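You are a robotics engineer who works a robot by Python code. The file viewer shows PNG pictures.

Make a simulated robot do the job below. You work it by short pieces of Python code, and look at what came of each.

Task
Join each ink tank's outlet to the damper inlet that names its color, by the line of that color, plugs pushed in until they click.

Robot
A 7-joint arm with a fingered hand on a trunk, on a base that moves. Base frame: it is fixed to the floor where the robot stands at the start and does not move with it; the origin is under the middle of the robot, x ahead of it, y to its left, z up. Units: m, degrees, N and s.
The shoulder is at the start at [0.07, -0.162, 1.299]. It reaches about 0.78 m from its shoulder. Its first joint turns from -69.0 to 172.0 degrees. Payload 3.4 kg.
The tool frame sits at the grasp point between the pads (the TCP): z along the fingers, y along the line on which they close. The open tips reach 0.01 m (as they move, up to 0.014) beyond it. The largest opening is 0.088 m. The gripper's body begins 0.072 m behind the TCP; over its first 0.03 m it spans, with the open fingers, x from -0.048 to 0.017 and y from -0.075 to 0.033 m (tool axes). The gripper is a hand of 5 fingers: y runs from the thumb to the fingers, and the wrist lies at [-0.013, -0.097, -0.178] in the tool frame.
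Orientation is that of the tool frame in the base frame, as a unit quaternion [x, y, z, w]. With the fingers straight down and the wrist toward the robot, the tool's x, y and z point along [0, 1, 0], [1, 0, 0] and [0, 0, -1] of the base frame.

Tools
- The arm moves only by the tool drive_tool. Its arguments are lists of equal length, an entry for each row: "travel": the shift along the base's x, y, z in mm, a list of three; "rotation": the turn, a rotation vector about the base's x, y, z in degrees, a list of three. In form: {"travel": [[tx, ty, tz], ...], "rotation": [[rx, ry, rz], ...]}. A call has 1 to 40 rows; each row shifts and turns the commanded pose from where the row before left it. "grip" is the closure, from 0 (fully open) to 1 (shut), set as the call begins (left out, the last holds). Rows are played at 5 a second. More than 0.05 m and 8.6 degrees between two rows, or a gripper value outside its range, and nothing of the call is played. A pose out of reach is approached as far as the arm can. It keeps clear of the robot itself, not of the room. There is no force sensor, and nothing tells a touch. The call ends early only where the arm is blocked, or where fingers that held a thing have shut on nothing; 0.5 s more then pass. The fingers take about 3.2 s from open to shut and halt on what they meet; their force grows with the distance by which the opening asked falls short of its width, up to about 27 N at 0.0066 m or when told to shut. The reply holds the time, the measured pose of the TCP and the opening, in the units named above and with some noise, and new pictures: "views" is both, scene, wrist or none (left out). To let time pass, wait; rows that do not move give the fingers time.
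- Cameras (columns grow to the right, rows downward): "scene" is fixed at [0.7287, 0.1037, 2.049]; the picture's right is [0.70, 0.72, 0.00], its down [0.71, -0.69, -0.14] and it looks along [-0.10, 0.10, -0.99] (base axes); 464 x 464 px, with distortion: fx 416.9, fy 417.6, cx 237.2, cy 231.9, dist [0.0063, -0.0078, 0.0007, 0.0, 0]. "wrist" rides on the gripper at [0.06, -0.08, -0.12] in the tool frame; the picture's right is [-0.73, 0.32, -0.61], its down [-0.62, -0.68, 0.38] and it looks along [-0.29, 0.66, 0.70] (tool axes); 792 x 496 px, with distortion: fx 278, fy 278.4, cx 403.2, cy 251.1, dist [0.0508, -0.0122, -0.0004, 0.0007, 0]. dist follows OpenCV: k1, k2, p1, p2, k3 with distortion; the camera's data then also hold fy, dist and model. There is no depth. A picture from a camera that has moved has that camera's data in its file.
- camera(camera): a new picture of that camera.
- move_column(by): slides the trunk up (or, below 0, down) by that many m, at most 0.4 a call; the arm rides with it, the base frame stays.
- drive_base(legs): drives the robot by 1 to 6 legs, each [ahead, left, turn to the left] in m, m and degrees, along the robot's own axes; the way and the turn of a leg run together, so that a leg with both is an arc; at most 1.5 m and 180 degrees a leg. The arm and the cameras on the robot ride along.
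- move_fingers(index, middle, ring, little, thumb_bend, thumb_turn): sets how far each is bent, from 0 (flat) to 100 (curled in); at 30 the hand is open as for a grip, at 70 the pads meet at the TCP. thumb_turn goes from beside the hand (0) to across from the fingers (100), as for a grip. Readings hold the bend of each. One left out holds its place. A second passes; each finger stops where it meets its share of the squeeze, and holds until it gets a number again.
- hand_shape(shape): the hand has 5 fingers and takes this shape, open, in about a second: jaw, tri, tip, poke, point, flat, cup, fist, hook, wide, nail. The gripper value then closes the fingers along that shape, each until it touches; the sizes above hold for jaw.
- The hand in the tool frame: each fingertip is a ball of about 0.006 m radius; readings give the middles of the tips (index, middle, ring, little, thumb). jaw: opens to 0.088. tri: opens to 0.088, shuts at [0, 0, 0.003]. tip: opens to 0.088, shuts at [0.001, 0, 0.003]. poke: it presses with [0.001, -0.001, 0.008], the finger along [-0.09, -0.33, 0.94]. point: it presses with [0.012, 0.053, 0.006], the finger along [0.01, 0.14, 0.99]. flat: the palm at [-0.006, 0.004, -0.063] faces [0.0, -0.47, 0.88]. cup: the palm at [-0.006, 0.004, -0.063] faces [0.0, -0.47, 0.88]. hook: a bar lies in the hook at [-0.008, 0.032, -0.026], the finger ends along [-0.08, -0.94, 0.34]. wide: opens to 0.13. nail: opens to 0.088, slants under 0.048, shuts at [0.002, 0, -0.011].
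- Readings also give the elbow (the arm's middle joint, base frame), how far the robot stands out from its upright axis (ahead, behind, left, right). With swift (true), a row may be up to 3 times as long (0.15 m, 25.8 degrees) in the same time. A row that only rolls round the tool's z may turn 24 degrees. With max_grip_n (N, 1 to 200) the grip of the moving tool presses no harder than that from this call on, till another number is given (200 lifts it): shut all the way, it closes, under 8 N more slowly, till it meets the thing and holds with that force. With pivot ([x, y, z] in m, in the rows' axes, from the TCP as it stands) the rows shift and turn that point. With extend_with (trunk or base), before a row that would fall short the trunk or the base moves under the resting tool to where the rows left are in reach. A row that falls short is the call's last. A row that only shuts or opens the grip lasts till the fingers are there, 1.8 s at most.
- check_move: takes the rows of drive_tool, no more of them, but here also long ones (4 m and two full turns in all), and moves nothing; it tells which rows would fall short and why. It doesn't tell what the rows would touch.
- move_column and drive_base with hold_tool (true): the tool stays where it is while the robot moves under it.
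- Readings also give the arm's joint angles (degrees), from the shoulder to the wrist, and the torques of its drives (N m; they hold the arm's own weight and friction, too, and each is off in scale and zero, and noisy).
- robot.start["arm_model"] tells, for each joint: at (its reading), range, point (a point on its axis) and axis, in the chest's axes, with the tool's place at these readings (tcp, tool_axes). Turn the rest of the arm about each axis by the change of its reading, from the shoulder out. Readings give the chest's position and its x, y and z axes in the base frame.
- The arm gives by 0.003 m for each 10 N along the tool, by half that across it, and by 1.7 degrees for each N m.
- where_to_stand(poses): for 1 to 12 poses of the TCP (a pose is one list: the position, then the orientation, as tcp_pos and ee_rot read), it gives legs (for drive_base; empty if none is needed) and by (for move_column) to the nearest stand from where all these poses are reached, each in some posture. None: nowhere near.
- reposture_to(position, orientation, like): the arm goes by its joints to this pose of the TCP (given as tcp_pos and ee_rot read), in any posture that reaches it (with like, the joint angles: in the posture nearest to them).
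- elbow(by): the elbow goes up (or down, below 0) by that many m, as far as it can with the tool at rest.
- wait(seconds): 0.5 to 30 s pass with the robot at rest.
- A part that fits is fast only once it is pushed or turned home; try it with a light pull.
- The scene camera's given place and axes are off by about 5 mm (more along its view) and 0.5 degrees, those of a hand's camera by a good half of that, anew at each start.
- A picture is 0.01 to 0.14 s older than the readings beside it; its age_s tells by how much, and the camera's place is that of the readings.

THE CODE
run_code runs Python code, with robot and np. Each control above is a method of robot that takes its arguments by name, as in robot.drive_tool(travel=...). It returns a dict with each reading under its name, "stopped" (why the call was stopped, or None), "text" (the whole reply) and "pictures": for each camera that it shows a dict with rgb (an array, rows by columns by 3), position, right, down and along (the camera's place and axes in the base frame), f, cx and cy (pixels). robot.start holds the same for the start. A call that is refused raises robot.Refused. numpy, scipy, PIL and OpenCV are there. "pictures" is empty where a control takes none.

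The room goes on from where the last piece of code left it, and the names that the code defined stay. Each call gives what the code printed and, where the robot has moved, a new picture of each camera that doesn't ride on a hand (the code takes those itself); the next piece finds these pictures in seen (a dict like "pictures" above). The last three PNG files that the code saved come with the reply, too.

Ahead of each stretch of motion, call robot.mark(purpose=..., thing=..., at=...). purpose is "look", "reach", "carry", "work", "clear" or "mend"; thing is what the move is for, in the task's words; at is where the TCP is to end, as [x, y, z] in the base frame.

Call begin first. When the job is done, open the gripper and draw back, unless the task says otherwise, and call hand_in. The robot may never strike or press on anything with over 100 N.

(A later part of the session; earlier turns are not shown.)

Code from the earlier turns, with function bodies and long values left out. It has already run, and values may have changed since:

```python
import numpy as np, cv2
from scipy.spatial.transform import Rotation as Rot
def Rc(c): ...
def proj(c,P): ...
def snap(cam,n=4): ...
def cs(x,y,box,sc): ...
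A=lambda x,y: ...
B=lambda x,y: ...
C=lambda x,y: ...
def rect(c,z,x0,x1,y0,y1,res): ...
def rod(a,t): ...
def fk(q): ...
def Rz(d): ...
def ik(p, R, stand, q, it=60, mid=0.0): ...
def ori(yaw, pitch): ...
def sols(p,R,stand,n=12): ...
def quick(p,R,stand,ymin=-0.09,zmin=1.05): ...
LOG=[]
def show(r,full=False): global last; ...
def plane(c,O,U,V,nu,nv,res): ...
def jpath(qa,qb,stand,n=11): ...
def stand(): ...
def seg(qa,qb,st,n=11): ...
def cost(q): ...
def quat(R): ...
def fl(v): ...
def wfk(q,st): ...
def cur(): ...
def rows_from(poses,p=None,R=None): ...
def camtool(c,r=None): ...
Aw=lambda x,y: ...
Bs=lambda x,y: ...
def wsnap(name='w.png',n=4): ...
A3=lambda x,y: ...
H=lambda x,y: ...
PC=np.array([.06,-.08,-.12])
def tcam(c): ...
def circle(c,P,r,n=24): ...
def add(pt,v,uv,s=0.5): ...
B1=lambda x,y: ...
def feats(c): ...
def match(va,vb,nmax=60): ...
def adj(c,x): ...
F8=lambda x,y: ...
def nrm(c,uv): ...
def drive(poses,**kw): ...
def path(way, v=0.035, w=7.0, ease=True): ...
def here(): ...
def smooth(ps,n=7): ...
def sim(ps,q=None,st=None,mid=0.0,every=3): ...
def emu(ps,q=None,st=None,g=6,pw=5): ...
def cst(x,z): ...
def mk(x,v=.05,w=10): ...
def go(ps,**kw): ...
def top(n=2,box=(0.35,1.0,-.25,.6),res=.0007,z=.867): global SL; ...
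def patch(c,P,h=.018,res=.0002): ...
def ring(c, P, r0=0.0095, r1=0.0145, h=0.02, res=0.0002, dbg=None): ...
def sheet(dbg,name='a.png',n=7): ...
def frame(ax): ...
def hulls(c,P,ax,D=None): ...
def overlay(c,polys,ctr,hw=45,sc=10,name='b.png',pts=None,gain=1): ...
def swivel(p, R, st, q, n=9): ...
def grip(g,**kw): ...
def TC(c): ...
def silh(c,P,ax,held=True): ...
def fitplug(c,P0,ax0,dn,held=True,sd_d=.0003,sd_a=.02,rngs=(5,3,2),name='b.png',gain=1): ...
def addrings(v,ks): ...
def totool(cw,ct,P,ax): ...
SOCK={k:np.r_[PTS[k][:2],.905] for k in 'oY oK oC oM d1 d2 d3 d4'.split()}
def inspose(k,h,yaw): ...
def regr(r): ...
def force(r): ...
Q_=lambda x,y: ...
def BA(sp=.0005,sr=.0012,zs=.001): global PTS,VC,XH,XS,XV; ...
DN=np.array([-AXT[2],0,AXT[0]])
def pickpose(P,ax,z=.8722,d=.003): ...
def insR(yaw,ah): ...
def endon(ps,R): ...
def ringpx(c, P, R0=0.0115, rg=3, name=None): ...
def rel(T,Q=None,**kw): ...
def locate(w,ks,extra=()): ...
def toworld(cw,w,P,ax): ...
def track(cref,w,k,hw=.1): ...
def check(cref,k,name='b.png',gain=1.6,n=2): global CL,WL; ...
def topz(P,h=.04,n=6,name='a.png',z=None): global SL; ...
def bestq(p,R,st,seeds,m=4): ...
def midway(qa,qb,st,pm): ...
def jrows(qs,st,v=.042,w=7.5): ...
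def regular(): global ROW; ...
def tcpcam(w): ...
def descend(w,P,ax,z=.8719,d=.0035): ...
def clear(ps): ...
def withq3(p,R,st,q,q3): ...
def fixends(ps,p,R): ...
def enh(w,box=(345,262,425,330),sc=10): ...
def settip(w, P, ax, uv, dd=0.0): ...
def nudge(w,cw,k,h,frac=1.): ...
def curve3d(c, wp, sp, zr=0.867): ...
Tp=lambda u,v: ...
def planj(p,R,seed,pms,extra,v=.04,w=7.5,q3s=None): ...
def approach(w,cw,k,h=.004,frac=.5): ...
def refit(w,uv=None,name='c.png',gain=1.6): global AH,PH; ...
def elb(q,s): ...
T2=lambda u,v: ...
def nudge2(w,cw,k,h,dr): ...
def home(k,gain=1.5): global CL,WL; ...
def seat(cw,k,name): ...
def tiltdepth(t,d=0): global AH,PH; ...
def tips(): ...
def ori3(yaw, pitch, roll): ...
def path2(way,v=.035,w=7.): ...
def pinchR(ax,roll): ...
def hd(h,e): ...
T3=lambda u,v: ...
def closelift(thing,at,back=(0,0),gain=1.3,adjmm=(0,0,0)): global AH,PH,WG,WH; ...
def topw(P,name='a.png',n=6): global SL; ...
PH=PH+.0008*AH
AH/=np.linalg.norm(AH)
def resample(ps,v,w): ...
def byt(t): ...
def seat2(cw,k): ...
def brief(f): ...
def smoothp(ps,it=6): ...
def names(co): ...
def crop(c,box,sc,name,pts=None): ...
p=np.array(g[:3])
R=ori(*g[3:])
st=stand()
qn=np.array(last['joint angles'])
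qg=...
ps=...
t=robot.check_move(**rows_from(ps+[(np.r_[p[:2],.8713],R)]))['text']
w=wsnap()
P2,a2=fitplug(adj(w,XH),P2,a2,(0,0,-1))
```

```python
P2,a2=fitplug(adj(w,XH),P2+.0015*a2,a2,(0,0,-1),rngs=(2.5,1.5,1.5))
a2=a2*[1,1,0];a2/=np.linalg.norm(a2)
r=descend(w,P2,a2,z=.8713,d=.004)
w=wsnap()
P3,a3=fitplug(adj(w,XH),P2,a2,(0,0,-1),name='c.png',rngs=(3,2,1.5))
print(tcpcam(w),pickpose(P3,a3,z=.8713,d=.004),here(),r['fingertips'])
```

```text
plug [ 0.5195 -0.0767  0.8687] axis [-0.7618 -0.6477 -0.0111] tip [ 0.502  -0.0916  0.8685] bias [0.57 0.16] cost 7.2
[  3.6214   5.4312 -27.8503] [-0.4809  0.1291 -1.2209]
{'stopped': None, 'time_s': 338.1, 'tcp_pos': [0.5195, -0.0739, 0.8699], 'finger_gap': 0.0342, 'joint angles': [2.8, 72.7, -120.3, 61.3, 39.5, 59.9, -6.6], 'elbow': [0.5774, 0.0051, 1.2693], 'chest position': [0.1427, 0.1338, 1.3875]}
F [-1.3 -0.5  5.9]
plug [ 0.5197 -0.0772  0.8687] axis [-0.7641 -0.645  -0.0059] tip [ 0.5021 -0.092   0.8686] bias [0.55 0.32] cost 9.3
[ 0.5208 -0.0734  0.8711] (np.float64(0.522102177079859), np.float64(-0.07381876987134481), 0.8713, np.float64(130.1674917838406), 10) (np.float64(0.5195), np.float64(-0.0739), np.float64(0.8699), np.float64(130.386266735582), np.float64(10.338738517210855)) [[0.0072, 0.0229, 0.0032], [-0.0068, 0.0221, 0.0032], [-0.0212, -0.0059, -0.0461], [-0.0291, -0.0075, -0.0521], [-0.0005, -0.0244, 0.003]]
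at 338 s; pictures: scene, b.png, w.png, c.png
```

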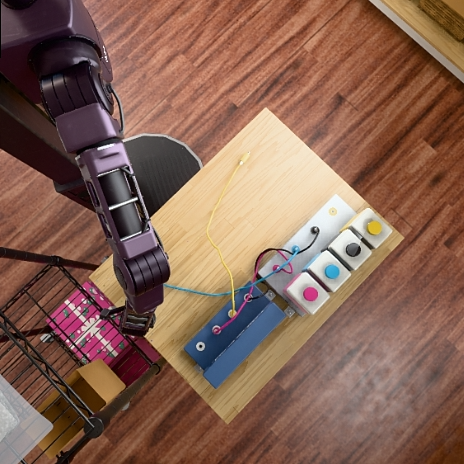

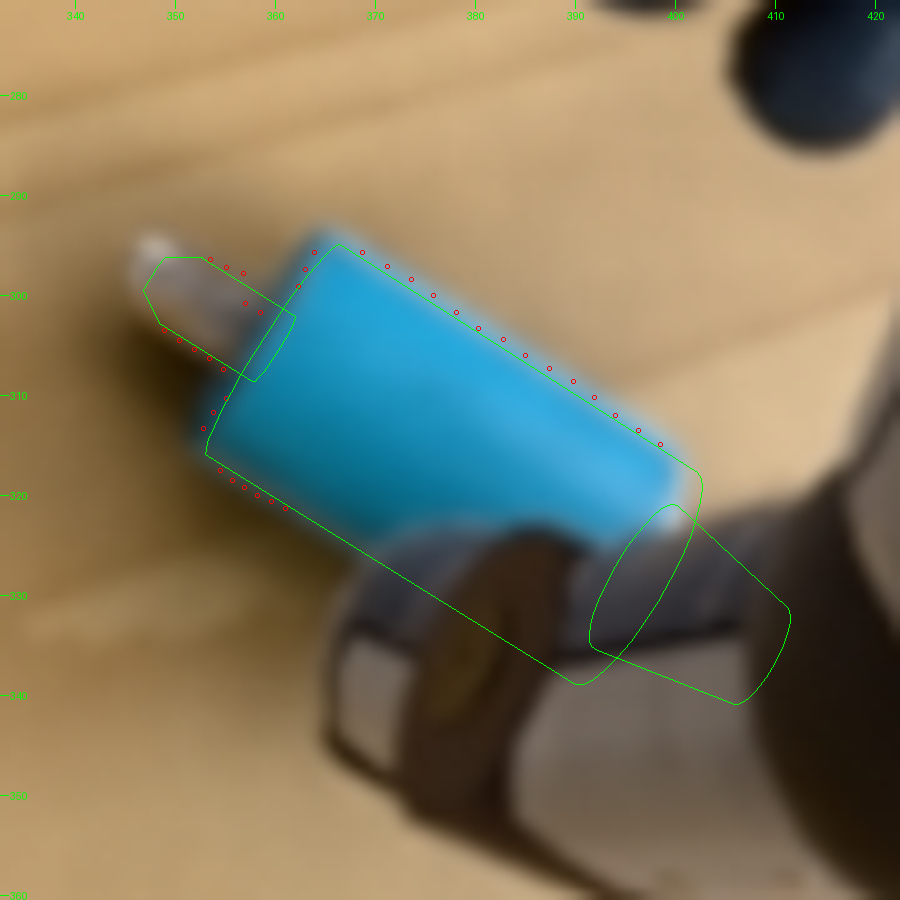

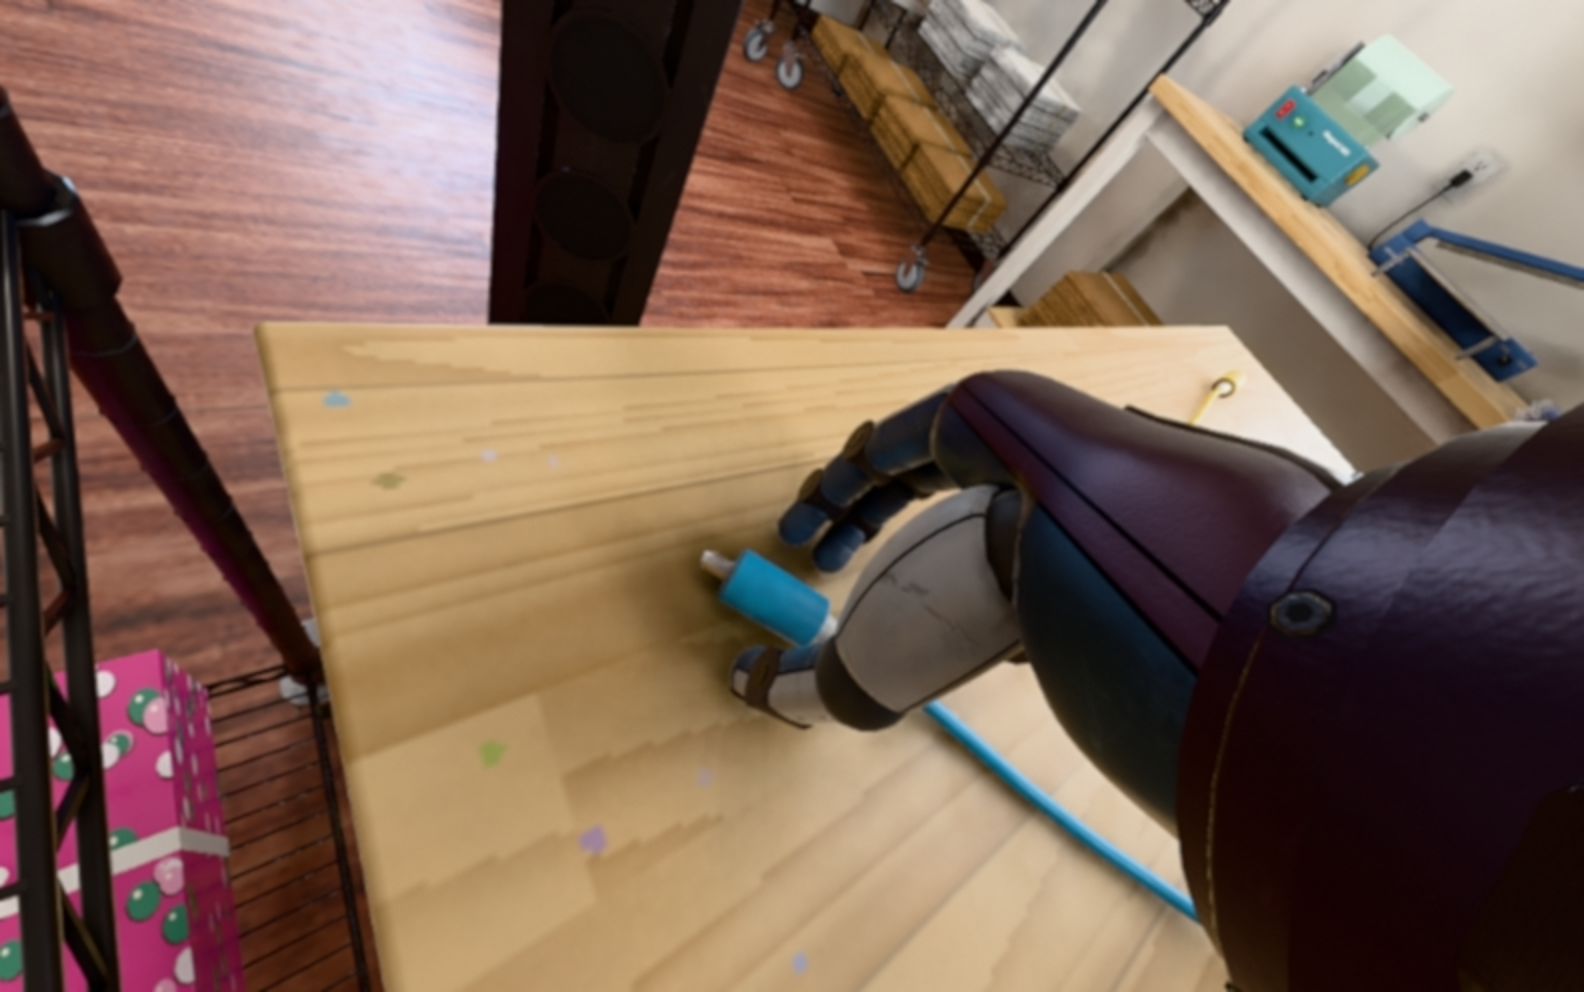

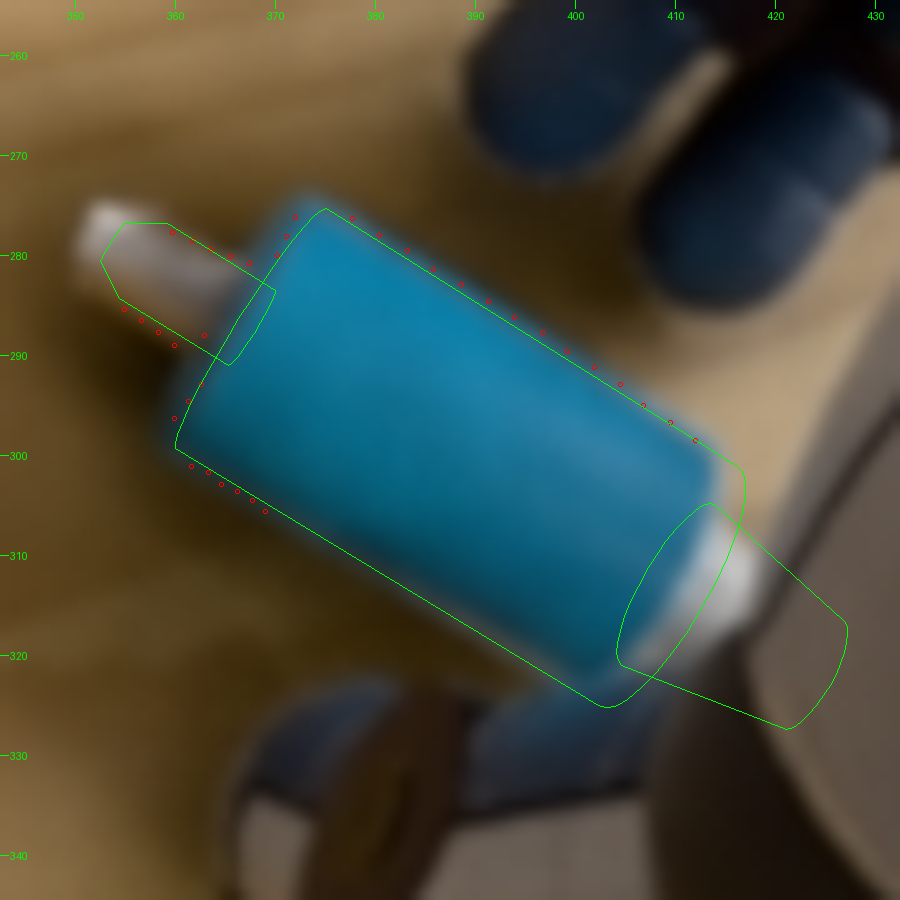

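```python
closelift('cyan line, damper-end plug',SOCK['d4']+[0,0,.018],(8,14),adjmm=(.3,-.6,.4))
print(PH,AH,last['finger_gap'])
```

```text
{'stopped': None, 'time_s': 340.1, 'tcp_pos': [0.5204, -0.075, 0.8719], 'finger_gap': 0.0101, 'joint angles': [2.9, 73.0, -120.3, 61.8, 39.6, 59.2, -6.8], 'elbow': [0.5757, 0.0077, 1.2735], 'chest position': [0.1432, 0.1336, 1.3874]}
F [-0.7 -0.9  2.2]
[[0.0073, 0.0098, 0.0039], [-0.0077, 0.0109, 0.0028], [-0.0211, -0.0063, -0.05], [-0.0296, -0.0071, -0.0546], [-0.001, -0.0119, 0.0016]]
z 0.8712583653663613 0.8703 [ 0.5192 -0.0738  0.8715]
plug [ 0.0041 -0.0011  0.0033] axis [ 0.9833 -0.0537  0.1738] tip [ 0.0267 -0.0023  0.0073] bias [0.86 0.25] cost 14.8
{'stopped': None, 'time_s': 341.3, 'tcp_pos': [0.5286, -0.0599, 0.8999], 'finger_gap': 0.0085, 'joint angles': [7.9, 80.5, -119.8, 71.2, 33.9, 55.0, -4.9], 'elbow': [0.5848, 0.0056, 1.3129], 'chest position': [0.1424, 0.1338, 1.3876]}
F [-0.3 -0.9  0.8]
plug [ 0.0041 -0.0009  0.0033] axis [ 0.9817 -0.0904  0.1678] tip [ 0.0266 -0.003   0.0071] bias [0.06 0.33] cost 11.1
[[0.0073, 0.0098, 0.0039], [-0.0077, 0.0109, 0.0028], [-0.021, -0.0047, -0.0535], [-0.0309, -0.005, -0.0595], [-0.001, -0.0118, 0.0026]]
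[ 0.0041 -0.0009  0.0033] [ 0.9817 -0.0904  0.1678] 0.0085
at 341 s; pictures: scene, c.png, b.png
```

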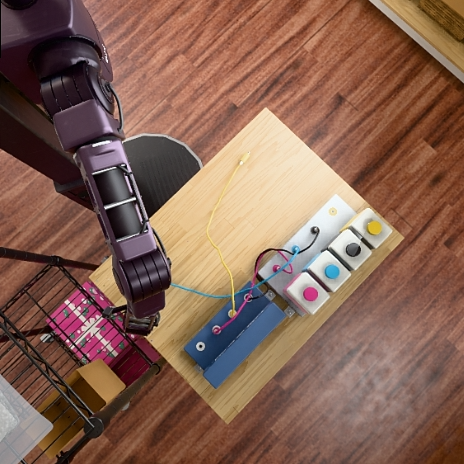

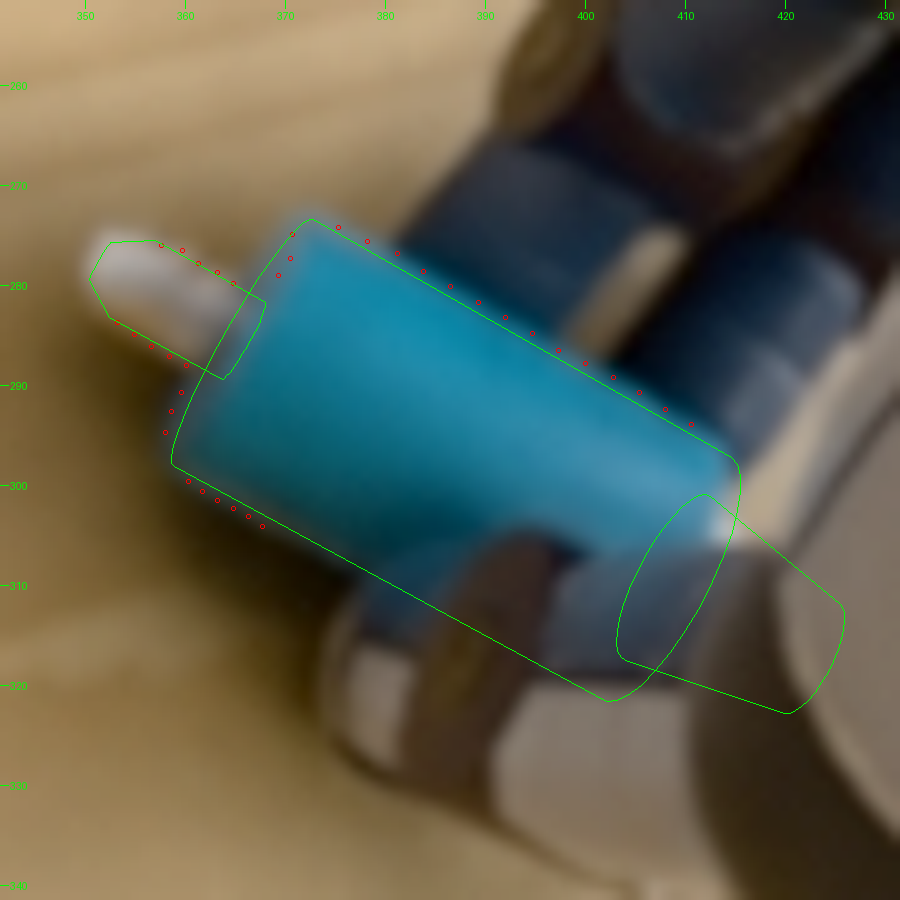

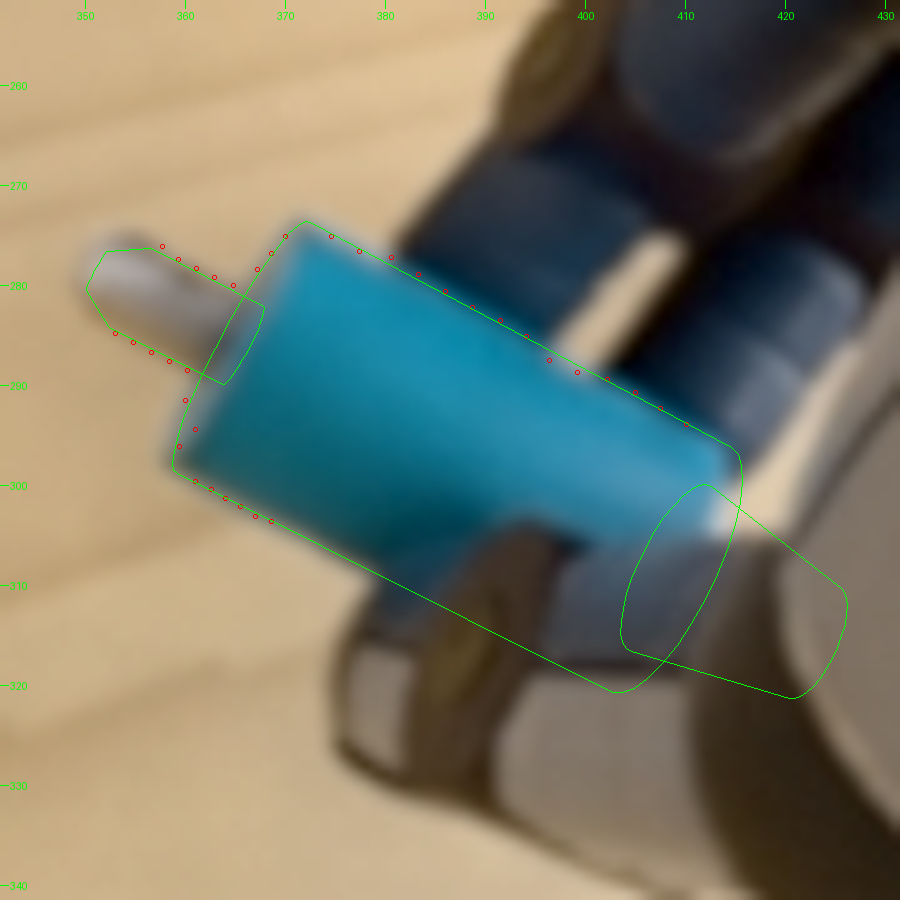

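```python
W=wsnap(None,4)
Pn,An=fitplug(TC(W),PH,AH,DN,rngs=(3,2,1.5),gain=1.3)
print(type(LOG),len(LOG))
try:
    seenv=[]
    for e in LOG:
        rr=e if isinstance(e,dict) else e[0]
        ft=rr['fingertips']
        if abs(ft[0][1]-ft[4][1])<.027:
            key=(ft[0][1],ft[1][1],ft[4][1])
            if not seenv or seenv[-1]!=key:
                seenv.append(key);print(rr['time_s'],rr['tcp_pos'],ft[0][1:],ft[1][1:],ft[4][1:])
except Exception as e:print(e)
```

```text
plug [ 0.0041 -0.0009  0.0033] axis [ 0.9824 -0.093   0.1619] tip [ 0.0267 -0.0031  0.007 ] bias [0.05 0.33] cost 11.8
<class 'list'> 167
20.3 [0.9351, -0.1244, 0.8724] [0.0099, 0.0043] [0.0115, 0.0031] [-0.012, 0.0021]
22.9 [0.9369, -0.124, 1.02] [0.0098, 0.0032] [0.0115, 0.0031] [-0.0131, 0.0011]
35.5 [0.898, 0.0669, 1.6021] [0.0091, 0.0034] [0.0091, 0.0026] [-0.014, 0.0022]
42.7 [0.6707, 0.4768, 1.4997] [0.0091, 0.0034] [0.0111, 0.0033] [-0.0128, 0.0023]
53.9 [0.6662, -0.0869, 0.9105] [0.0104, 0.0043] [0.0111, 0.0033] [-0.0136, 0.0022]
57.4 [0.6718, -0.131, 0.8725] [0.0103, 0.0033] [0.0111, 0.0033] [-0.0136, 0.0022]
72.9 [0.5866, 0.4402, 0.8709] [0.0085, 0.0026] [0.0088, 0.0035] [-0.0137, 0.0022]
74.5 [0.6035, 0.4098, 0.9543] [0.0034, 0.0029] [0.0006, 0.0021] [-0.0034, 0.002]
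78.9 [0.5843, 0.4383, 0.8729] [0.0103, 0.0045] [0.0106, 0.0036] [-0.0121, 0.0031]
80.0 [0.5829, 0.4332, 0.902] [0.0103, 0.0045] [0.0109, 0.0024] [-0.0121, 0.0031]
100.2 [0.676, 0.4326, 0.8728] [0.0108, 0.0028] [0.0121, 0.0035] [-0.011, 0.0023]
101.3 [0.6754, 0.4264, 0.9062] [0.0103, 0.0033] [0.0121, 0.0035] [-0.0116, 0.0023]
107.7 [0.7571, 0.3749, 0.9297] [0.0112, 0.003] [0.0121, 0.0035] [-0.0099, 0.0016]
109.5 [0.7567, 0.3762, 0.9259] [0.0112, 0.003] [0.0121, 0.0035] [-0.0108, 0.0025]
110.3 [0.7561, 0.3767, 0.9219] [0.0095, 0.0032] [0.0109, 0.0026] [-0.0107, 0.0019]
111.0 [0.7559, 0.3764, 0.9179] [0.0095, 0.0032] [0.0115, 0.0022] [-0.0105, 0.0022]
112.3 [0.7561, 0.376, 0.9227] [0.0095, 0.0032] [0.0097, 0.0017] [-0.0112, 0.0028]
129.3 [0.6689, -0.0719, 0.8714] [0.0097, 0.004] [0.0117, 0.0019] [-0.0124, 0.0029]
130.5 [0.6705, -0.0657, 0.9057] [0.0097, 0.004] [0.0119, 0.0027] [-0.0124, 0.0029]
131.8 [0.6703, -0.065, 0.9641] [0.0104, 0.0031] [0.0119, 0.0027] [-0.0124, 0.0029]
137.0 [0.7624, 0.1142, 0.9741] [0.0096, 0.0033] [0.0099, 0.0034] [-0.0124, 0.0034]
138.6 [0.762, 0.1128, 0.9391] [0.0096, 0.0033] [0.0109, 0.0039] [-0.0128, 0.0031]
140.5 [0.7622, 0.1162, 0.9273] [0.0096, 0.0033] [0.012, 0.0047] [-0.0115, 0.0025]
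141.9 [0.7619, 0.1159, 0.9204] [0.0089, 0.0031] [0.012, 0.0047] [-0.0122, 0.0025]
142.7 [0.7623, 0.1154, 0.9163] [0.0104, 0.0039] [0.0119, 0.0038] [-0.0121, 0.0021]
143.9 [0.7629, 0.1145, 0.9196] [0.01, 0.0044] [0.011, 0.0033] [-0.0123, 0.0034]
154.5 [0.6192, -0.1038, 0.8724] [0.01, 0.0034] [0.0097, 0.003] [-0.013, 0.0029]
155.6 [0.6175, -0.1006, 0.9071] [0.01, 0.0034] [0.0089, 0.0045] [-0.013, 0.0029]
161.4 [0.7669, -0.0045, 0.9699] [0.0077, 0.0031] [0.0104, 0.0034] [-0.013, 0.0039]
163.6 [0.7656, -0.003, 0.9357] [0.0104, 0.0025] [0.0094, 0.0023] [-0.0128, 0.0031]
164.9 [0.764, -0.0065, 0.9331] [0.0102, 0.0034] [0.0093, 0.0041] [-0.0126, 0.0032]
166.9 [0.7631, -0.0054, 0.921] [0.0095, 0.003] [0.0094, 0.0041] [-0.0139, 0.0023]
167.8 [0.7637, -0.0062, 0.9186] [0.0095, 0.003] [0.01, 0.003] [-0.0128, 0.0025]
168.9 [0.7641, -0.0071, 0.9226] [0.0099, 0.0027] [0.0095, 0.0036] [-0.0137, 0.0018]
180.5 [0.5821, 0.4253, 0.8711] [0.0104, 0.0032] [0.0111, 0.0024] [-0.0124, 0.0026]
181.9 [0.5893, 0.4116, 0.9062] [0.0104, 0.0032] [0.0111, 0.0024] [-0.0122, 0.0028]
186.4 [0.7598, 0.2258, 0.9721] [0.011, 0.0039] [0.0117, 0.0031] [-0.0122, 0.0028]
187.9 [0.7658, 0.1883, 0.9411] [0.011, 0.0039] [0.011, 0.0022] [-0.0121, 0.0017]
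193.4 [0.7609, 0.2243, 0.9361] [0.0089, 0.0042] [0.0111, 0.0036] [-0.0121, 0.0027]
195.2 [0.7598, 0.2259, 0.9281] [0.0087, 0.0037] [0.0125, 0.0034] [-0.012, 0.002]
196.1 [0.76, 0.2251, 0.9248] [0.0087, 0.0037] [0.0117, 0.0044] [-0.0117, 0.002]
196.8 [0.7604, 0.2241, 0.9181] [0.0087, 0.0037] [0.0111, 0.0026] [-0.0127, 0.0033]
197.5 [0.7603, 0.2239, 0.9203] [0.007, 0.0029] [0.0092, 0.0032] [-0.0133, 0.0025]
198.8 [0.7594, 0.2247, 0.915] [0.008, 0.0036] [0.0084, 0.0017] [-0.013, 0.0027]
199.7 [0.7586, 0.2219, 0.9157] [0.008, 0.0036] [0.0089, 0.0019] [-0.013, 0.0041]
208.9 [0.5176, 0.4557, 0.8734] [0.011, 0.0039] [0.0117, 0.0035] [-0.0142, 0.0027]
210.1 [0.5349, 0.4511, 0.9005] [0.0099, 0.0037] [0.0107, 0.0025] [-0.0122, 0.0021]
214.5 [0.7528, 0.3071, 0.9671] [0.0102, 0.004] [0.01, 0.0023] [-0.0127, 0.0019]
216.9 [0.7583, 0.3019, 0.9282] [0.0088, 0.0037] [0.0121, 0.0036] [-0.0116, 0.0023]
217.8 [0.7581, 0.2999, 0.9339] [0.0081, 0.0037] [0.0103, 0.0026] [-0.0122, 0.0026]
219.5 [0.7584, 0.3016, 0.9304] [0.0081, 0.0037] [0.0103, 0.0026] [-0.0117, 0.0033]
220.4 [0.7573, 0.3004, 0.9291] [0.0081, 0.0037] [0.0103, 0.0026] [-0.0123, 0.003]
221.7 [0.7554, 0.2984, 0.9301] [0.0091, 0.0027] [0.0099, 0.003] [-0.0127, 0.0022]
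223.0 [0.7582, 0.3005, 0.9328] [0.0093, 0.0037] [0.0101, 0.0046] [-0.012, 0.003]
224.2 [0.7556, 0.2995, 0.9301] [0.0071, 0.0031] [0.0102, 0.003] [-0.0121, 0.003]
225.2 [0.7545, 0.3001, 0.9316] [0.002, 0.0033] [0.0027, 0.0035] [-0.0042, 0.0029]
249.1 [0.7425, 0.3079, 0.9167] [0.0002, 0.0015] [0.0009, 0.0021] [-0.0137, 0.0021]
250.2 [0.7423, 0.3077, 0.917] [-0.0007, 0.0017] [-0.0001, 0.0029] [-0.0137, 0.0021]
251.2 [0.7364, 0.2942, 0.9387] [-0.0003, 0.0014] [-0.0013, 0.0045] [-0.0157, 0.0028]
254.6 [0.616, 0.3607, 0.8742] [-0.0025, 0.0022] [0.0, 0.0048] [-0.0138, 0.0026]
260.0 [0.5901, 0.4134, 0.8707] [0.0106, 0.0029] [0.0098, 0.0037] [-0.0133, 0.0017]
261.0 [0.5997, 0.4164, 0.9006] [0.0098, 0.0031] [0.0097, 0.003] [-0.0133, 0.0017]
265.7 [0.7599, 0.3008, 0.9596] [0.0098, 0.0031] [0.0097, 0.003] [-0.0122, 0.0023]
268.1 [0.7587, 0.3013, 0.931] [0.0098, 0.0031] [0.0097, 0.003] [-0.0133, 0.002]
268.8 [0.7607, 0.3011, 0.9283] [0.0098, 0.0031] [0.0102, 0.003] [-0.0129, 0.0022]
269.9 [0.7616, 0.3003, 0.9211] [0.0102, 0.0025] [0.0106, 0.0025] [-0.0131, 0.0019]
270.7 [0.7594, 0.2995, 0.9184] [0.0102, 0.0025] [0.0101, 0.0022] [-0.0136, 0.0023]
271.7 [0.7605, 0.2992, 0.924] [0.0102, 0.0025] [0.0095, 0.0026] [-0.013, 0.0025]
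272.4 [0.7613, 0.2986, 0.925] [0.0102, 0.0025] [0.0088, 0.0022] [-0.013, 0.0017]
283.6 [0.4541, -0.1101, 0.8701] [0.009, 0.0031] [0.0087, 0.0041] [-0.0153, 0.0018]
284.8 [0.4652, -0.1068, 0.9005] [0.0087, 0.0035] [0.0087, 0.0041] [-0.0153, 0.0018]
290.3 [0.7628, 0.0565, 0.9586] [0.0081, 0.0029] [0.0087, 0.0041] [-0.0155, 0.0014]
292.1 [0.7646, 0.0579, 0.9378] [0.0081, 0.0029] [0.0087, 0.0041] [-0.014, 0.0025]
293.4 [0.7643, 0.0575, 0.9317] [0.0081, 0.0029] [0.0077, 0.0031] [-0.0153, 0.002]
294.2 [0.7657, 0.0581, 0.9306] [0.0069, 0.0031] [0.0085, 0.0029] [-0.015, 0.002]
295.2 [0.7626, 0.0571, 0.9322] [0.0083, 0.0027] [0.0069, 0.0018] [-0.0149, 0.0021]
296.6 [0.7637, 0.0567, 0.928] [0.0072, 0.0027] [0.0083, 0.003] [-0.0152, 0.0023]
297.9 [0.7637, 0.0589, 0.9209] [0.0072, 0.0027] [0.0091, 0.0022] [-0.0153, 0.0022]
298.7 [0.7637, 0.0564, 0.9193] [0.0079, 0.0033] [0.0091, 0.0022] [-0.0153, 0.0022]
299.3 [0.7629, 0.056, 0.9171] [0.0079, 0.0033] [0.0084, 0.003] [-0.0153, 0.0022]
300.4 [0.7639, 0.0542, 0.9213] [0.0081, 0.0032] [0.0083, 0.0016] [-0.015, 0.0017]
301.0 [0.7639, 0.0561, 0.9242] [0.0081, 0.0031] [0.0083, 0.0016] [-0.0154, 0.0022]
308.7 [0.7596, 0.224, 0.9262] [0.0104, 0.0042] [0.0118, 0.0043] [-0.0153, 0.0033]
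309.7 [0.7599, 0.2226, 0.9269] [0.0095, 0.0046] [0.0095, 0.0033] [-0.0129, 0.0018]
310.6 [0.7594, 0.2249, 0.9238] [0.0073, 0.0044] [0.0095, 0.0033] [-0.0133, 0.0026]
311.7 [0.7579, 0.2263, 0.9222] [0.006, 0.0032] [0.0078, 0.003] [-0.0143, 0.0017]
313.5 [0.7585, 0.2229, 0.928] [0.0069, 0.0034] [0.0054, 0.0025] [-0.0141, 0.0028]
314.5 [0.7601, 0.2247, 0.9244] [0.0069, 0.0034] [0.0061, 0.0018] [-0.0142, 0.0038]
328.5 [0.6481, 0.1248, 0.9338] [-0.0012, -0.0018] [0.0661, -0.0024] [-0.0227, 0.002]
332.7 [0.6481, 0.1248, 0.9338] [-0.0012, -0.0018] [0.0742, -0.0036] [-0.0227, 0.002]
340.1 [0.5204, -0.075, 0.8719] [0.0098, 0.0039] [0.0109, 0.0028] [-0.0119, 0.0016]
341.3 [0.5286, -0.0599, 0.8999] [0.0098, 0.0039] [0.0109, 0.0028] [-0.0118, 0.0026]
at 341 s; pictures: b.png
```

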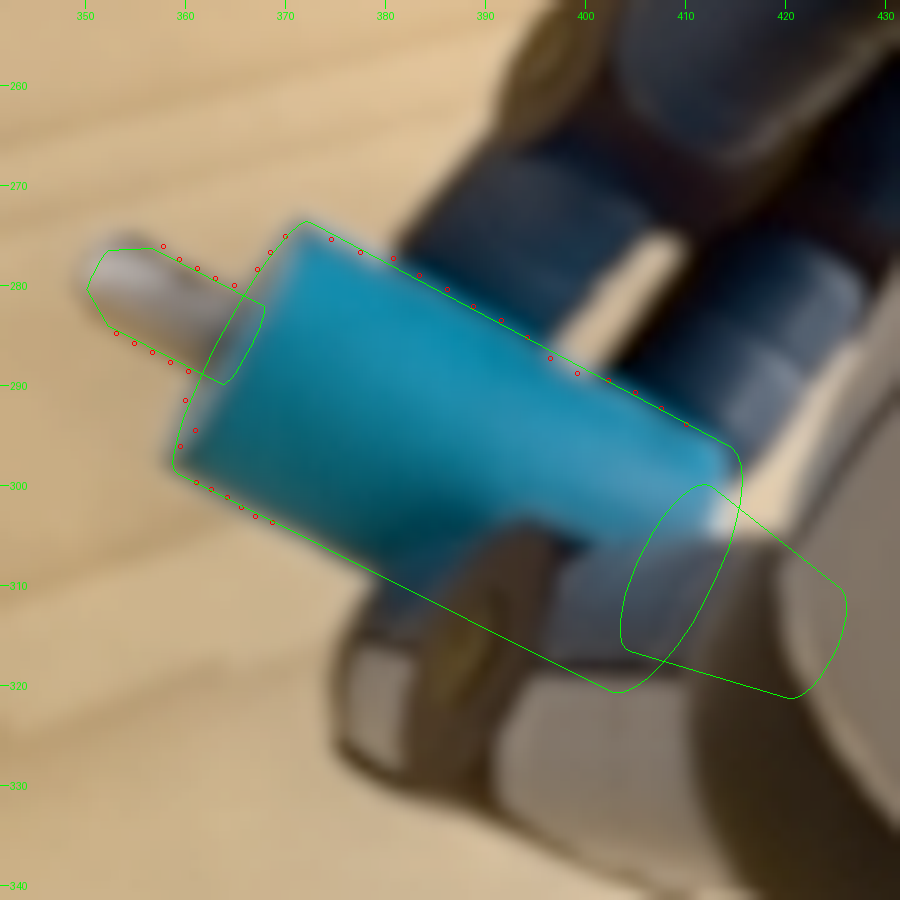

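```python
for e in LOG:
    if e['time_s'] in(297.9,166.9,141.9):
        Q=Rot.from_quat(e['ee_rot']).as_matrix();print(e['time_s'],np.degrees(np.arctan2(Q[1,1],Q[0,1])).round(1),e['joint angles'],e['elbow'])
AHfit=AH.copy()
AH=AH*[1,.3,1];AH/=np.linalg.norm(AH)
st=stand()
def elb(q):
    return Rz(st[2])@fk(q)[2][3]+[st[0],st[1],st[3]]
for yaw in(68,74,80,85):
    p,R=inspose('d4',-.012,yaw)
    for q3 in(-45,-60,-75):
        q=withq3(p,R,st,np.array([-30,75,-55,70,-60,-70,90.]),q3)
        print(yaw,q.round(0),np.linalg.norm(wfk(q,st)[0]-p).round(4),elb(q).round(3),clear([(p,R)]),'camz',(p+R@PC)[2].round(3))
```

```text
141.9 85.1 [-32.6, 63.3, -35.1, 77.2, -74.2, -68.9, 80.6] [0.5386, -0.0352, 1.2054]
166.9 82.2 [-46.4, 60.1, -28.7, 64.7, -81.4, -72.7, 100.0] [0.5129, -0.0677, 1.2152]
297.9 83.8 [-28.7, 56.5, -41.6, 58.7, -80.7, -70.3, 96.9] [0.5134, -0.0316, 1.2117]
68 [-32.  54. -45.  49. -67. -73. 105.] 0.0 [ 0.499 -0.048  1.21 ] [0.121 0.061] camz 0.88
68 [-27.  57. -60.  49. -58. -77. 108.] 0.0 [ 0.511 -0.036  1.211] [0.121 0.061] camz 0.88
68 [-20.  58. -75.  49. -49. -81. 110.] 0.0 [ 0.52  -0.023  1.209] [0.121 0.061] camz 0.88
74 [-32.  52. -45.  41. -76. -73. 112.] 0.0 [ 0.49  -0.048  1.201] [0.108 0.04 ] camz 0.88
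74 [-27.  54. -60.  41. -65. -77. 113.] 0.0 [ 0.501 -0.037  1.202] [0.108 0.04 ] camz 0.88
74 [-21.  55. -75.  41. -56. -81. 116.] 0.0 [ 0.509 -0.026  1.201] [0.108 0.04 ] camz 0.88
80 [-30.  48. -45.  30. -86. -74. 121.] 0.0 [ 0.479 -0.041  1.186] [0.094 0.02 ] camz 0.88
80 [-26.  50. -60.  30. -74. -77. 121.] 0.0 [ 0.486 -0.035  1.186] [0.094 0.02 ] camz 0.88
80 [-22.  51. -75.  30. -63. -81. 123.] 0.0 [ 0.492 -0.027  1.185] [0.094 0.02 ] camz 0.88
85 [-23.  42. -45.  11. -98. -76. 133.] 0.002 [ 0.463 -0.019  1.158] [0.083 0.004] camz 0.88
85 [-22.  43. -60.  12. -84. -78. 133.] 0.002 [ 0.463 -0.019  1.158] [0.083 0.004] camz 0.88
85 [-20.  44. -75.  11. -70. -79. 134.] 0.002 [ 0.463 -0.019  1.158] [0.083 0.004] camz 0.88
at 341 s; pictures: none, as the robot has not moved
```

```python
YAW=76
p,R=inspose('d4',.027,YAW)
b=-(Rz(YAW-90)@[1,0,0])
pf=p+.04*b+[0,0,.008]
ex=[(p+.018*b+[0,0,.004],R),(p+.005*b+[0,0,.001],R),(p,R)]
qn=np.array(last['joint angles'])
qg=withq3(pf,R,st,np.array([-30,75,-55,70,-60,-70,90.]),-50);print(qg.round(0))
best=None
for pm in[(.60,-.05,.97),(.62,-.05,.98),(.60,-.08,.98),(.58,-.06,.96),(.63,-.08,.99)]:
    qm=midway(qn,qg,st,np.array(pm))
    ps=fixends(jrows([qn,qm,qg],st,.034,6.5),pf,R)
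    ps=resample(ps+ex,.03,6.5)
    t=robot.check_move(**rows_from(ps+[(p-[0,0,.04],R)]))['text'].split('\n')[0]
    X=np.array([x for x,_ in ps])
    print(pm,qm.round(0),len(ps),clear(ps),X.min(0).round(3),X.max(0).round(3),t)
    if best is None and 'every row' in t:best=ps
if best:
    for x,Q in best:print(x.round(3),'z',Q[:,2].round(2),'y',Q[:,1].round(2),'cam',(x+Q@PC).round(3))
```

```text
[-44.  65. -50.  70. -64. -88. 101.]
(0.6, -0.05, 0.97) [-14. 103. -81. 106. -13.  -0.  51.] 25 [0.085 0.034] [ 0.514 -0.065  0.909] [0.767 0.002 0.973] every row is in reach
(0.62, -0.05, 0.98) [-13. 105. -80. 105. -13.  -0.  51.] 25 [0.084 0.034] [ 0.523 -0.065  0.909] [0.767 0.005 0.98 ] every row is in reach
(0.6, -0.08, 0.98) [-15. 104. -83. 105. -13.  -0.  51.] 26 [0.084 0.034] [ 0.513 -0.086  0.909] [ 0.767 -0.013  0.982] every row is in reach
(0.58, -0.06, 0.96) [-15. 101. -82. 105. -13.  -0.  51.] 26 [0.085 0.034] [ 0.502 -0.066  0.908] [ 0.767 -0.007  0.966] every row is in reach
(0.63, -0.08, 0.99) [-15. 106. -82. 103. -13.  -0.  50.] 26 [0.083 0.034] [ 0.526 -0.089  0.909] [ 0.767 -0.01   0.989] every row is in reach
[ 0.526 -0.061  0.909] z [-0.15 -0.14 -0.98] y [-0.63  0.78 -0.02] cam [ 0.548 -0.144  1.04 ]
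[ 0.52  -0.063  0.927] z [-0.18 -0.19 -0.97] y [-0.6   0.8  -0.05] cam [ 0.542 -0.138  1.062]
[ 0.514 -0.062  0.952] z [-0.19 -0.29 -0.94] y [-0.58  0.81 -0.13] cam [ 0.535 -0.123  1.094]
[ 0.516 -0.06   0.967] z [-0.16 -0.39 -0.91] y [-0.57  0.78 -0.23] cam [ 0.533 -0.106  1.115]
[ 0.528 -0.06   0.972] z [-0.08 -0.46 -0.88] y [-0.57  0.75 -0.34] cam [ 0.535 -0.092  1.125]
[ 0.545 -0.058  0.973] z [ 0.01 -0.52 -0.86] y [-0.55  0.71 -0.43] cam [ 0.539 -0.082  1.127]
[ 0.567 -0.056  0.971] z [ 0.1  -0.55 -0.83] y [-0.52  0.68 -0.52] cam [ 0.544 -0.073  1.125]
[ 0.59  -0.052  0.969] z [ 0.2  -0.56 -0.8 ] y [-0.47  0.67 -0.58] cam [ 0.552 -0.067  1.119]
[ 0.615 -0.046  0.966] z [ 0.3  -0.56 -0.77] y [-0.41  0.66 -0.63] cam [ 0.56  -0.061  1.112]
[ 0.639 -0.038  0.962] z [ 0.38 -0.55 -0.74] y [-0.34  0.66 -0.67] cam [ 0.568 -0.056  1.101]
[ 0.66  -0.03   0.957] z [ 0.46 -0.53 -0.71] y [-0.27  0.68 -0.68] cam [ 0.575 -0.052  1.087]
[ 0.68  -0.021  0.952] z [ 0.54 -0.5  -0.68] y [-0.2   0.71 -0.68] cam [ 0.582 -0.048  1.071]
[ 0.697 -0.013  0.947] z [ 0.6  -0.47 -0.65] y [-0.13  0.75 -0.65] cam [ 0.587 -0.045  1.054]
[ 0.711 -0.006  0.943] z [ 0.66 -0.44 -0.61] y [-0.06  0.78 -0.62] cam [ 0.592 -0.043  1.037]
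[ 0.724 -0.001  0.94 ] z [ 0.71 -0.4  -0.58] y [ 0.    0.82 -0.57] cam [ 0.596 -0.042  1.02 ]
[0.734 0.002 0.938] z [ 0.75 -0.37 -0.54] y [ 0.06  0.86 -0.51] cam [ 0.599 -0.043  1.004]
[0.742 0.002 0.938] z [ 0.79 -0.35 -0.5 ] y [ 0.11  0.89 -0.44] cam [ 0.601 -0.045  0.988]
[ 0.747 -0.     0.939] z [ 0.83 -0.32 -0.45] y [ 0.16  0.92 -0.36] cam [ 0.602 -0.049  0.973]
[ 0.749 -0.006  0.942] z [ 0.87 -0.3  -0.4 ] y [ 0.19  0.94 -0.28] cam [ 0.602 -0.055  0.96 ]
[ 0.749 -0.015  0.946] z [ 0.9  -0.28 -0.34] y [ 0.22  0.95 -0.2 ] cam [ 0.601 -0.064  0.948]
[ 0.745 -0.028  0.953] z [ 0.92 -0.26 -0.28] y [ 0.24  0.96 -0.11] cam [ 0.597 -0.075  0.938]
[ 0.736 -0.044  0.962] z [ 0.95 -0.24 -0.21] y [ 0.25  0.97 -0.02] cam [ 0.59  -0.09   0.931]
[ 0.739 -0.059  0.966] z [ 0.96 -0.23 -0.17] y [0.24 0.97 0.03] cam [ 0.595 -0.104  0.925]
[ 0.758 -0.063  0.962] z [ 0.96 -0.23 -0.17] y [0.24 0.97 0.03] cam [ 0.614 -0.108  0.921]
[ 0.767 -0.065  0.96 ] z [ 0.96 -0.23 -0.17] y [0.24 0.97 0.03] cam [ 0.623 -0.111  0.919]
at 341 s; pictures: scene
```

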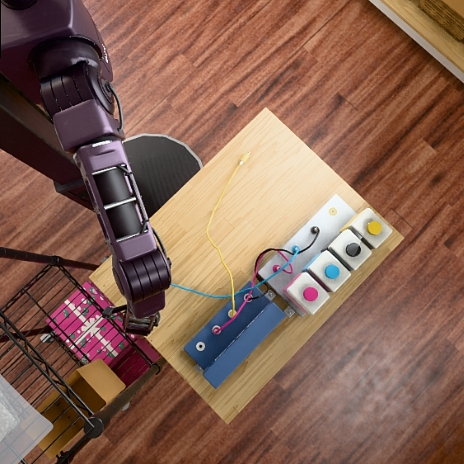

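```python
qg=withq3(p,R,st,np.array([-30,75,-55,70,-60,-70,90.]),-40);print(qg.round(0),elb(qg))
for q3 in(-20,-30):
    q=withq3(p,R,st,qg,q3);print(q.round(0),elb(q))
best=None
for pm in[(.60,-.075,.975),(.61,-.06,.975),(.60,-.09,.98)]:
    qm=midway(qn,qg,st,np.array(pm))
    ps=fixends(jrows([qn,qm,qg],st,.032,6.5),p,R)
    X=np.array([x for x,_ in ps]);i0=int(np.argmin(np.linalg.norm(X-pm,axis=1)));n=len(X)-1-i0
    v0=(X[i0]-X[i0-1])*n
    v0[0]=min(v0[0],2*(p[0]-X[i0,0]));v0[1:]*=.4
    for j in range(1,n+1):
        u=j/n
        X[i0+j]=(2*u**3-3*u*u+1)*X[i0]+(u**3-2*u*u+u)*v0+(3*u*u-2*u**3)*p+(u**3-u*u)*np.array([.06,0,-.015])
    ps=[(x,Q) for x,(_,Q) in zip(X,ps)]
    t=robot.check_move(**rows_from(ps+[(p-[0,0,.04],R)]))['text'].split('\n')[0]
    print(pm,qm.round(0),len(ps),clear(ps),X.min(0).round(3),X.max(0).round(3),t)
    if best is None and 'every row' in t:best=ps
if best:
    for x,Q in best:print(x.round(3),'z',Q[:,2].round(2),'y',Q[:,1].round(2),'cam',(x+Q@PC).round(3),'knuckle',(x+Q@[-.04,.035,-.05]).round(3),(x+Q@[-.007,.042,-.018]).round(3))
```

```text
[-43.  60. -40.  57. -72. -77. 107.] [ 0.5131 -0.067   1.2496]
[-50.  54. -20.  57. -86. -69. 106.] [ 0.4887 -0.0857  1.2454]
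[-47.  57. -30.  57. -78. -73. 106.] [ 0.502  -0.0765  1.2484]
(0.6, -0.075, 0.975) [-17. 103. -80. 104. -16.   1.  54.] 25 [0.084 0.034] [ 0.506 -0.092  0.908] [ 0.767 -0.064  0.982] every row is in reach
(0.61, -0.06, 0.975) [-16. 104. -79. 104. -16.   1.  54.] 24 [0.084 0.034] [ 0.512 -0.081  0.908] [ 0.767 -0.051  0.98 ] every row is in reach
(0.6, -0.09, 0.98) [-18. 104. -81. 104. -16.   1.  54.] 25 [0.083 0.034] [ 0.505 -0.105  0.908] [ 0.767 -0.065  0.986] every row is in reach
[ 0.525 -0.064  0.908] z [-0.15 -0.14 -0.98] y [-0.63  0.77 -0.02] cam [ 0.548 -0.146  1.039] knuckle [ 0.54  -0.005  0.948] [ 0.506 -0.025  0.923]
[ 0.518 -0.072  0.924] z [-0.18 -0.2  -0.96] y [-0.61  0.79 -0.05] cam [ 0.541 -0.147  1.059] knuckle [ 0.536 -0.011  0.96 ] [ 0.501 -0.031  0.938]
[ 0.509 -0.081  0.948] z [-0.21 -0.29 -0.94] y [-0.58  0.8  -0.12] cam [ 0.533 -0.142  1.089] knuckle [ 0.53  -0.017  0.977] [ 0.493 -0.038  0.957]
[ 0.506 -0.087  0.967] z [-0.2  -0.39 -0.9 ] y [-0.58  0.79 -0.21] cam [ 0.529 -0.132  1.114] knuckle [ 0.527 -0.021  0.989] [ 0.49  -0.044  0.971]
[ 0.511 -0.091  0.978] z [-0.16 -0.48 -0.86] y [-0.58  0.75 -0.31] cam [ 0.529 -0.121  1.13 ] knuckle [ 0.531 -0.023  0.994] [ 0.495 -0.048  0.977]
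[ 0.525 -0.092  0.982] z [-0.08 -0.55 -0.83] y [-0.57  0.71 -0.41] cam [ 0.532 -0.11   1.137] knuckle [ 0.542 -0.022  0.994] [ 0.508 -0.05   0.977]
[ 0.545 -0.091  0.981] z [ 0.01 -0.59 -0.81] y [-0.55  0.67 -0.5 ] cam [ 0.538 -0.1    1.137] knuckle [ 0.558 -0.02   0.991] [ 0.527 -0.049  0.972]
[ 0.568 -0.086  0.978] z [ 0.11 -0.61 -0.78] y [-0.52  0.64 -0.57] cam [ 0.545 -0.091  1.132] knuckle [ 0.578 -0.014  0.987] [ 0.55  -0.045  0.966]
[ 0.593 -0.078  0.974] z [ 0.21 -0.61 -0.76] y [-0.47  0.62 -0.63] cam [ 0.554 -0.083  1.125] knuckle [ 0.6   -0.006  0.984] [ 0.575 -0.037  0.96 ]
[ 0.614 -0.074  0.973] z [ 0.3  -0.6  -0.74] y [-0.41  0.62 -0.67] cam [ 0.559 -0.083  1.119] knuckle [ 0.619 -0.003  0.984] [ 0.597 -0.034  0.958]
[ 0.633 -0.072  0.971] z [ 0.39 -0.57 -0.72] y [-0.35  0.64 -0.69] cam [ 0.563 -0.086  1.11 ] knuckle [ 0.635 -0.     0.985] [ 0.617 -0.031  0.956]
[ 0.65 -0.07  0.97] z [ 0.46 -0.54 -0.71] y [-0.28  0.66 -0.69] cam [ 0.567 -0.09   1.101] knuckle [0.651 0.001 0.988] [ 0.636 -0.029  0.955]
[ 0.666 -0.068  0.969] z [ 0.53 -0.5  -0.69] y [-0.22  0.7  -0.68] cam [ 0.571 -0.095  1.09 ] knuckle [0.665 0.002 0.99 ] [ 0.653 -0.026  0.955]
[ 0.681 -0.067  0.968] z [ 0.59 -0.46 -0.66] y [-0.16  0.74 -0.65] cam [ 0.575 -0.101  1.078] knuckle [0.677 0.002 0.993] [ 0.669 -0.024  0.955]
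[ 0.694 -0.066  0.967] z [ 0.65 -0.42 -0.64] y [-0.1   0.79 -0.61] cam [ 0.578 -0.106  1.065] knuckle [0.688 0.001 0.997] [ 0.683 -0.022  0.956]
[ 0.705 -0.065  0.967] z [ 0.7  -0.38 -0.61] y [-0.04  0.83 -0.56] cam [ 0.582 -0.111  1.051] knuckle [ 0.698 -0.001  1.   ] [ 0.696 -0.021  0.958]
[ 0.716 -0.065  0.966] z [ 0.74 -0.35 -0.57] y [ 0.02  0.87 -0.5 ] cam [ 0.586 -0.114  1.036] knuckle [ 0.706 -0.003  1.003] [ 0.708 -0.02   0.96 ]
[ 0.725 -0.065  0.965] z [ 0.78 -0.32 -0.54] y [ 0.07  0.9  -0.43] cam [ 0.589 -0.117  1.021] knuckle [ 0.713 -0.005  1.006] [ 0.718 -0.019  0.962]
[ 0.734 -0.064  0.965] z [ 0.82 -0.29 -0.49] y [ 0.11  0.93 -0.36] cam [ 0.593 -0.118  1.005] knuckle [ 0.719 -0.008  1.008] [ 0.728 -0.019  0.964]
[ 0.741 -0.065  0.964] z [ 0.86 -0.27 -0.44] y [ 0.15  0.95 -0.28] cam [ 0.597 -0.118  0.988] knuckle [ 0.724 -0.011  1.01 ] [ 0.736 -0.019  0.966]
[ 0.748 -0.065  0.963] z [ 0.89 -0.26 -0.38] y [ 0.19  0.96 -0.2 ] cam [ 0.601 -0.117  0.972] knuckle [ 0.727 -0.014  1.011] [ 0.743 -0.019  0.968]
[ 0.754 -0.065  0.963] z [ 0.92 -0.24 -0.32] y [ 0.22  0.97 -0.12] cam [ 0.606 -0.115  0.954] knuckle [ 0.729 -0.017  1.012] [ 0.749 -0.019  0.97 ]
[ 0.759 -0.065  0.962] z [ 0.94 -0.24 -0.25] y [ 0.23  0.97 -0.04] cam [ 0.612 -0.113  0.937] knuckle [ 0.73  -0.02   1.011] [ 0.753 -0.02   0.971]
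[ 0.763 -0.065  0.961] z [ 0.95 -0.24 -0.2 ] y [0.24 0.97 0.01] cam [ 0.618 -0.111  0.925] knuckle [ 0.732 -0.021  1.01 ] [ 0.757 -0.02   0.972]
[ 0.767 -0.065  0.96 ] z [ 0.96 -0.23 -0.17] y [0.24 0.97 0.03] cam [ 0.623 -0.111  0.919] knuckle [ 0.734 -0.022  1.009] [ 0.761 -0.021  0.971]
at 341 s; pictures: scene
```

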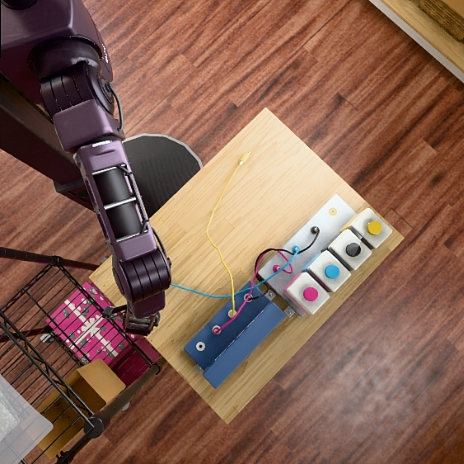

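```python
robot.mark(purpose='carry',thing='cyan line plug to the CYAN damper inlet',at=fl(p-[0,0,.036]))
r=go(best)
print(r['fingertips'],here())
W=wsnap()
ct=TC(W);overlay(ct,hulls(ct,PH,AHfit),proj(ct,PH),45,10,'b.png',gain=1.5)
top()
```

```text
{'stopped': None, 'time_s': 346.8, 'tcp_pos': [0.7686, -0.0689, 0.9584], 'finger_gap': 0.0082, 'joint angles': [-38.7, 62.3, -50.9, 56.5, -66.3, -80.8, 109.6], 'elbow': [0.5228, -0.0545, 1.2475], 'chest position': [0.1425, 0.1333, 1.3882]}
[[0.008, 0.0084, 0.0031], [-0.0077, 0.0109, 0.0028], [-0.0207, -0.0037, -0.0555], [-0.0309, -0.005, -0.0595], [0.0, -0.0131, 0.0035]] (np.float64(0.7686), np.float64(-0.0689), np.float64(0.9584), np.float64(75.89647103120603), np.float64(-80.12684965280667))
at 347 s; pictures: scene, w.png, b.png, a.png
```

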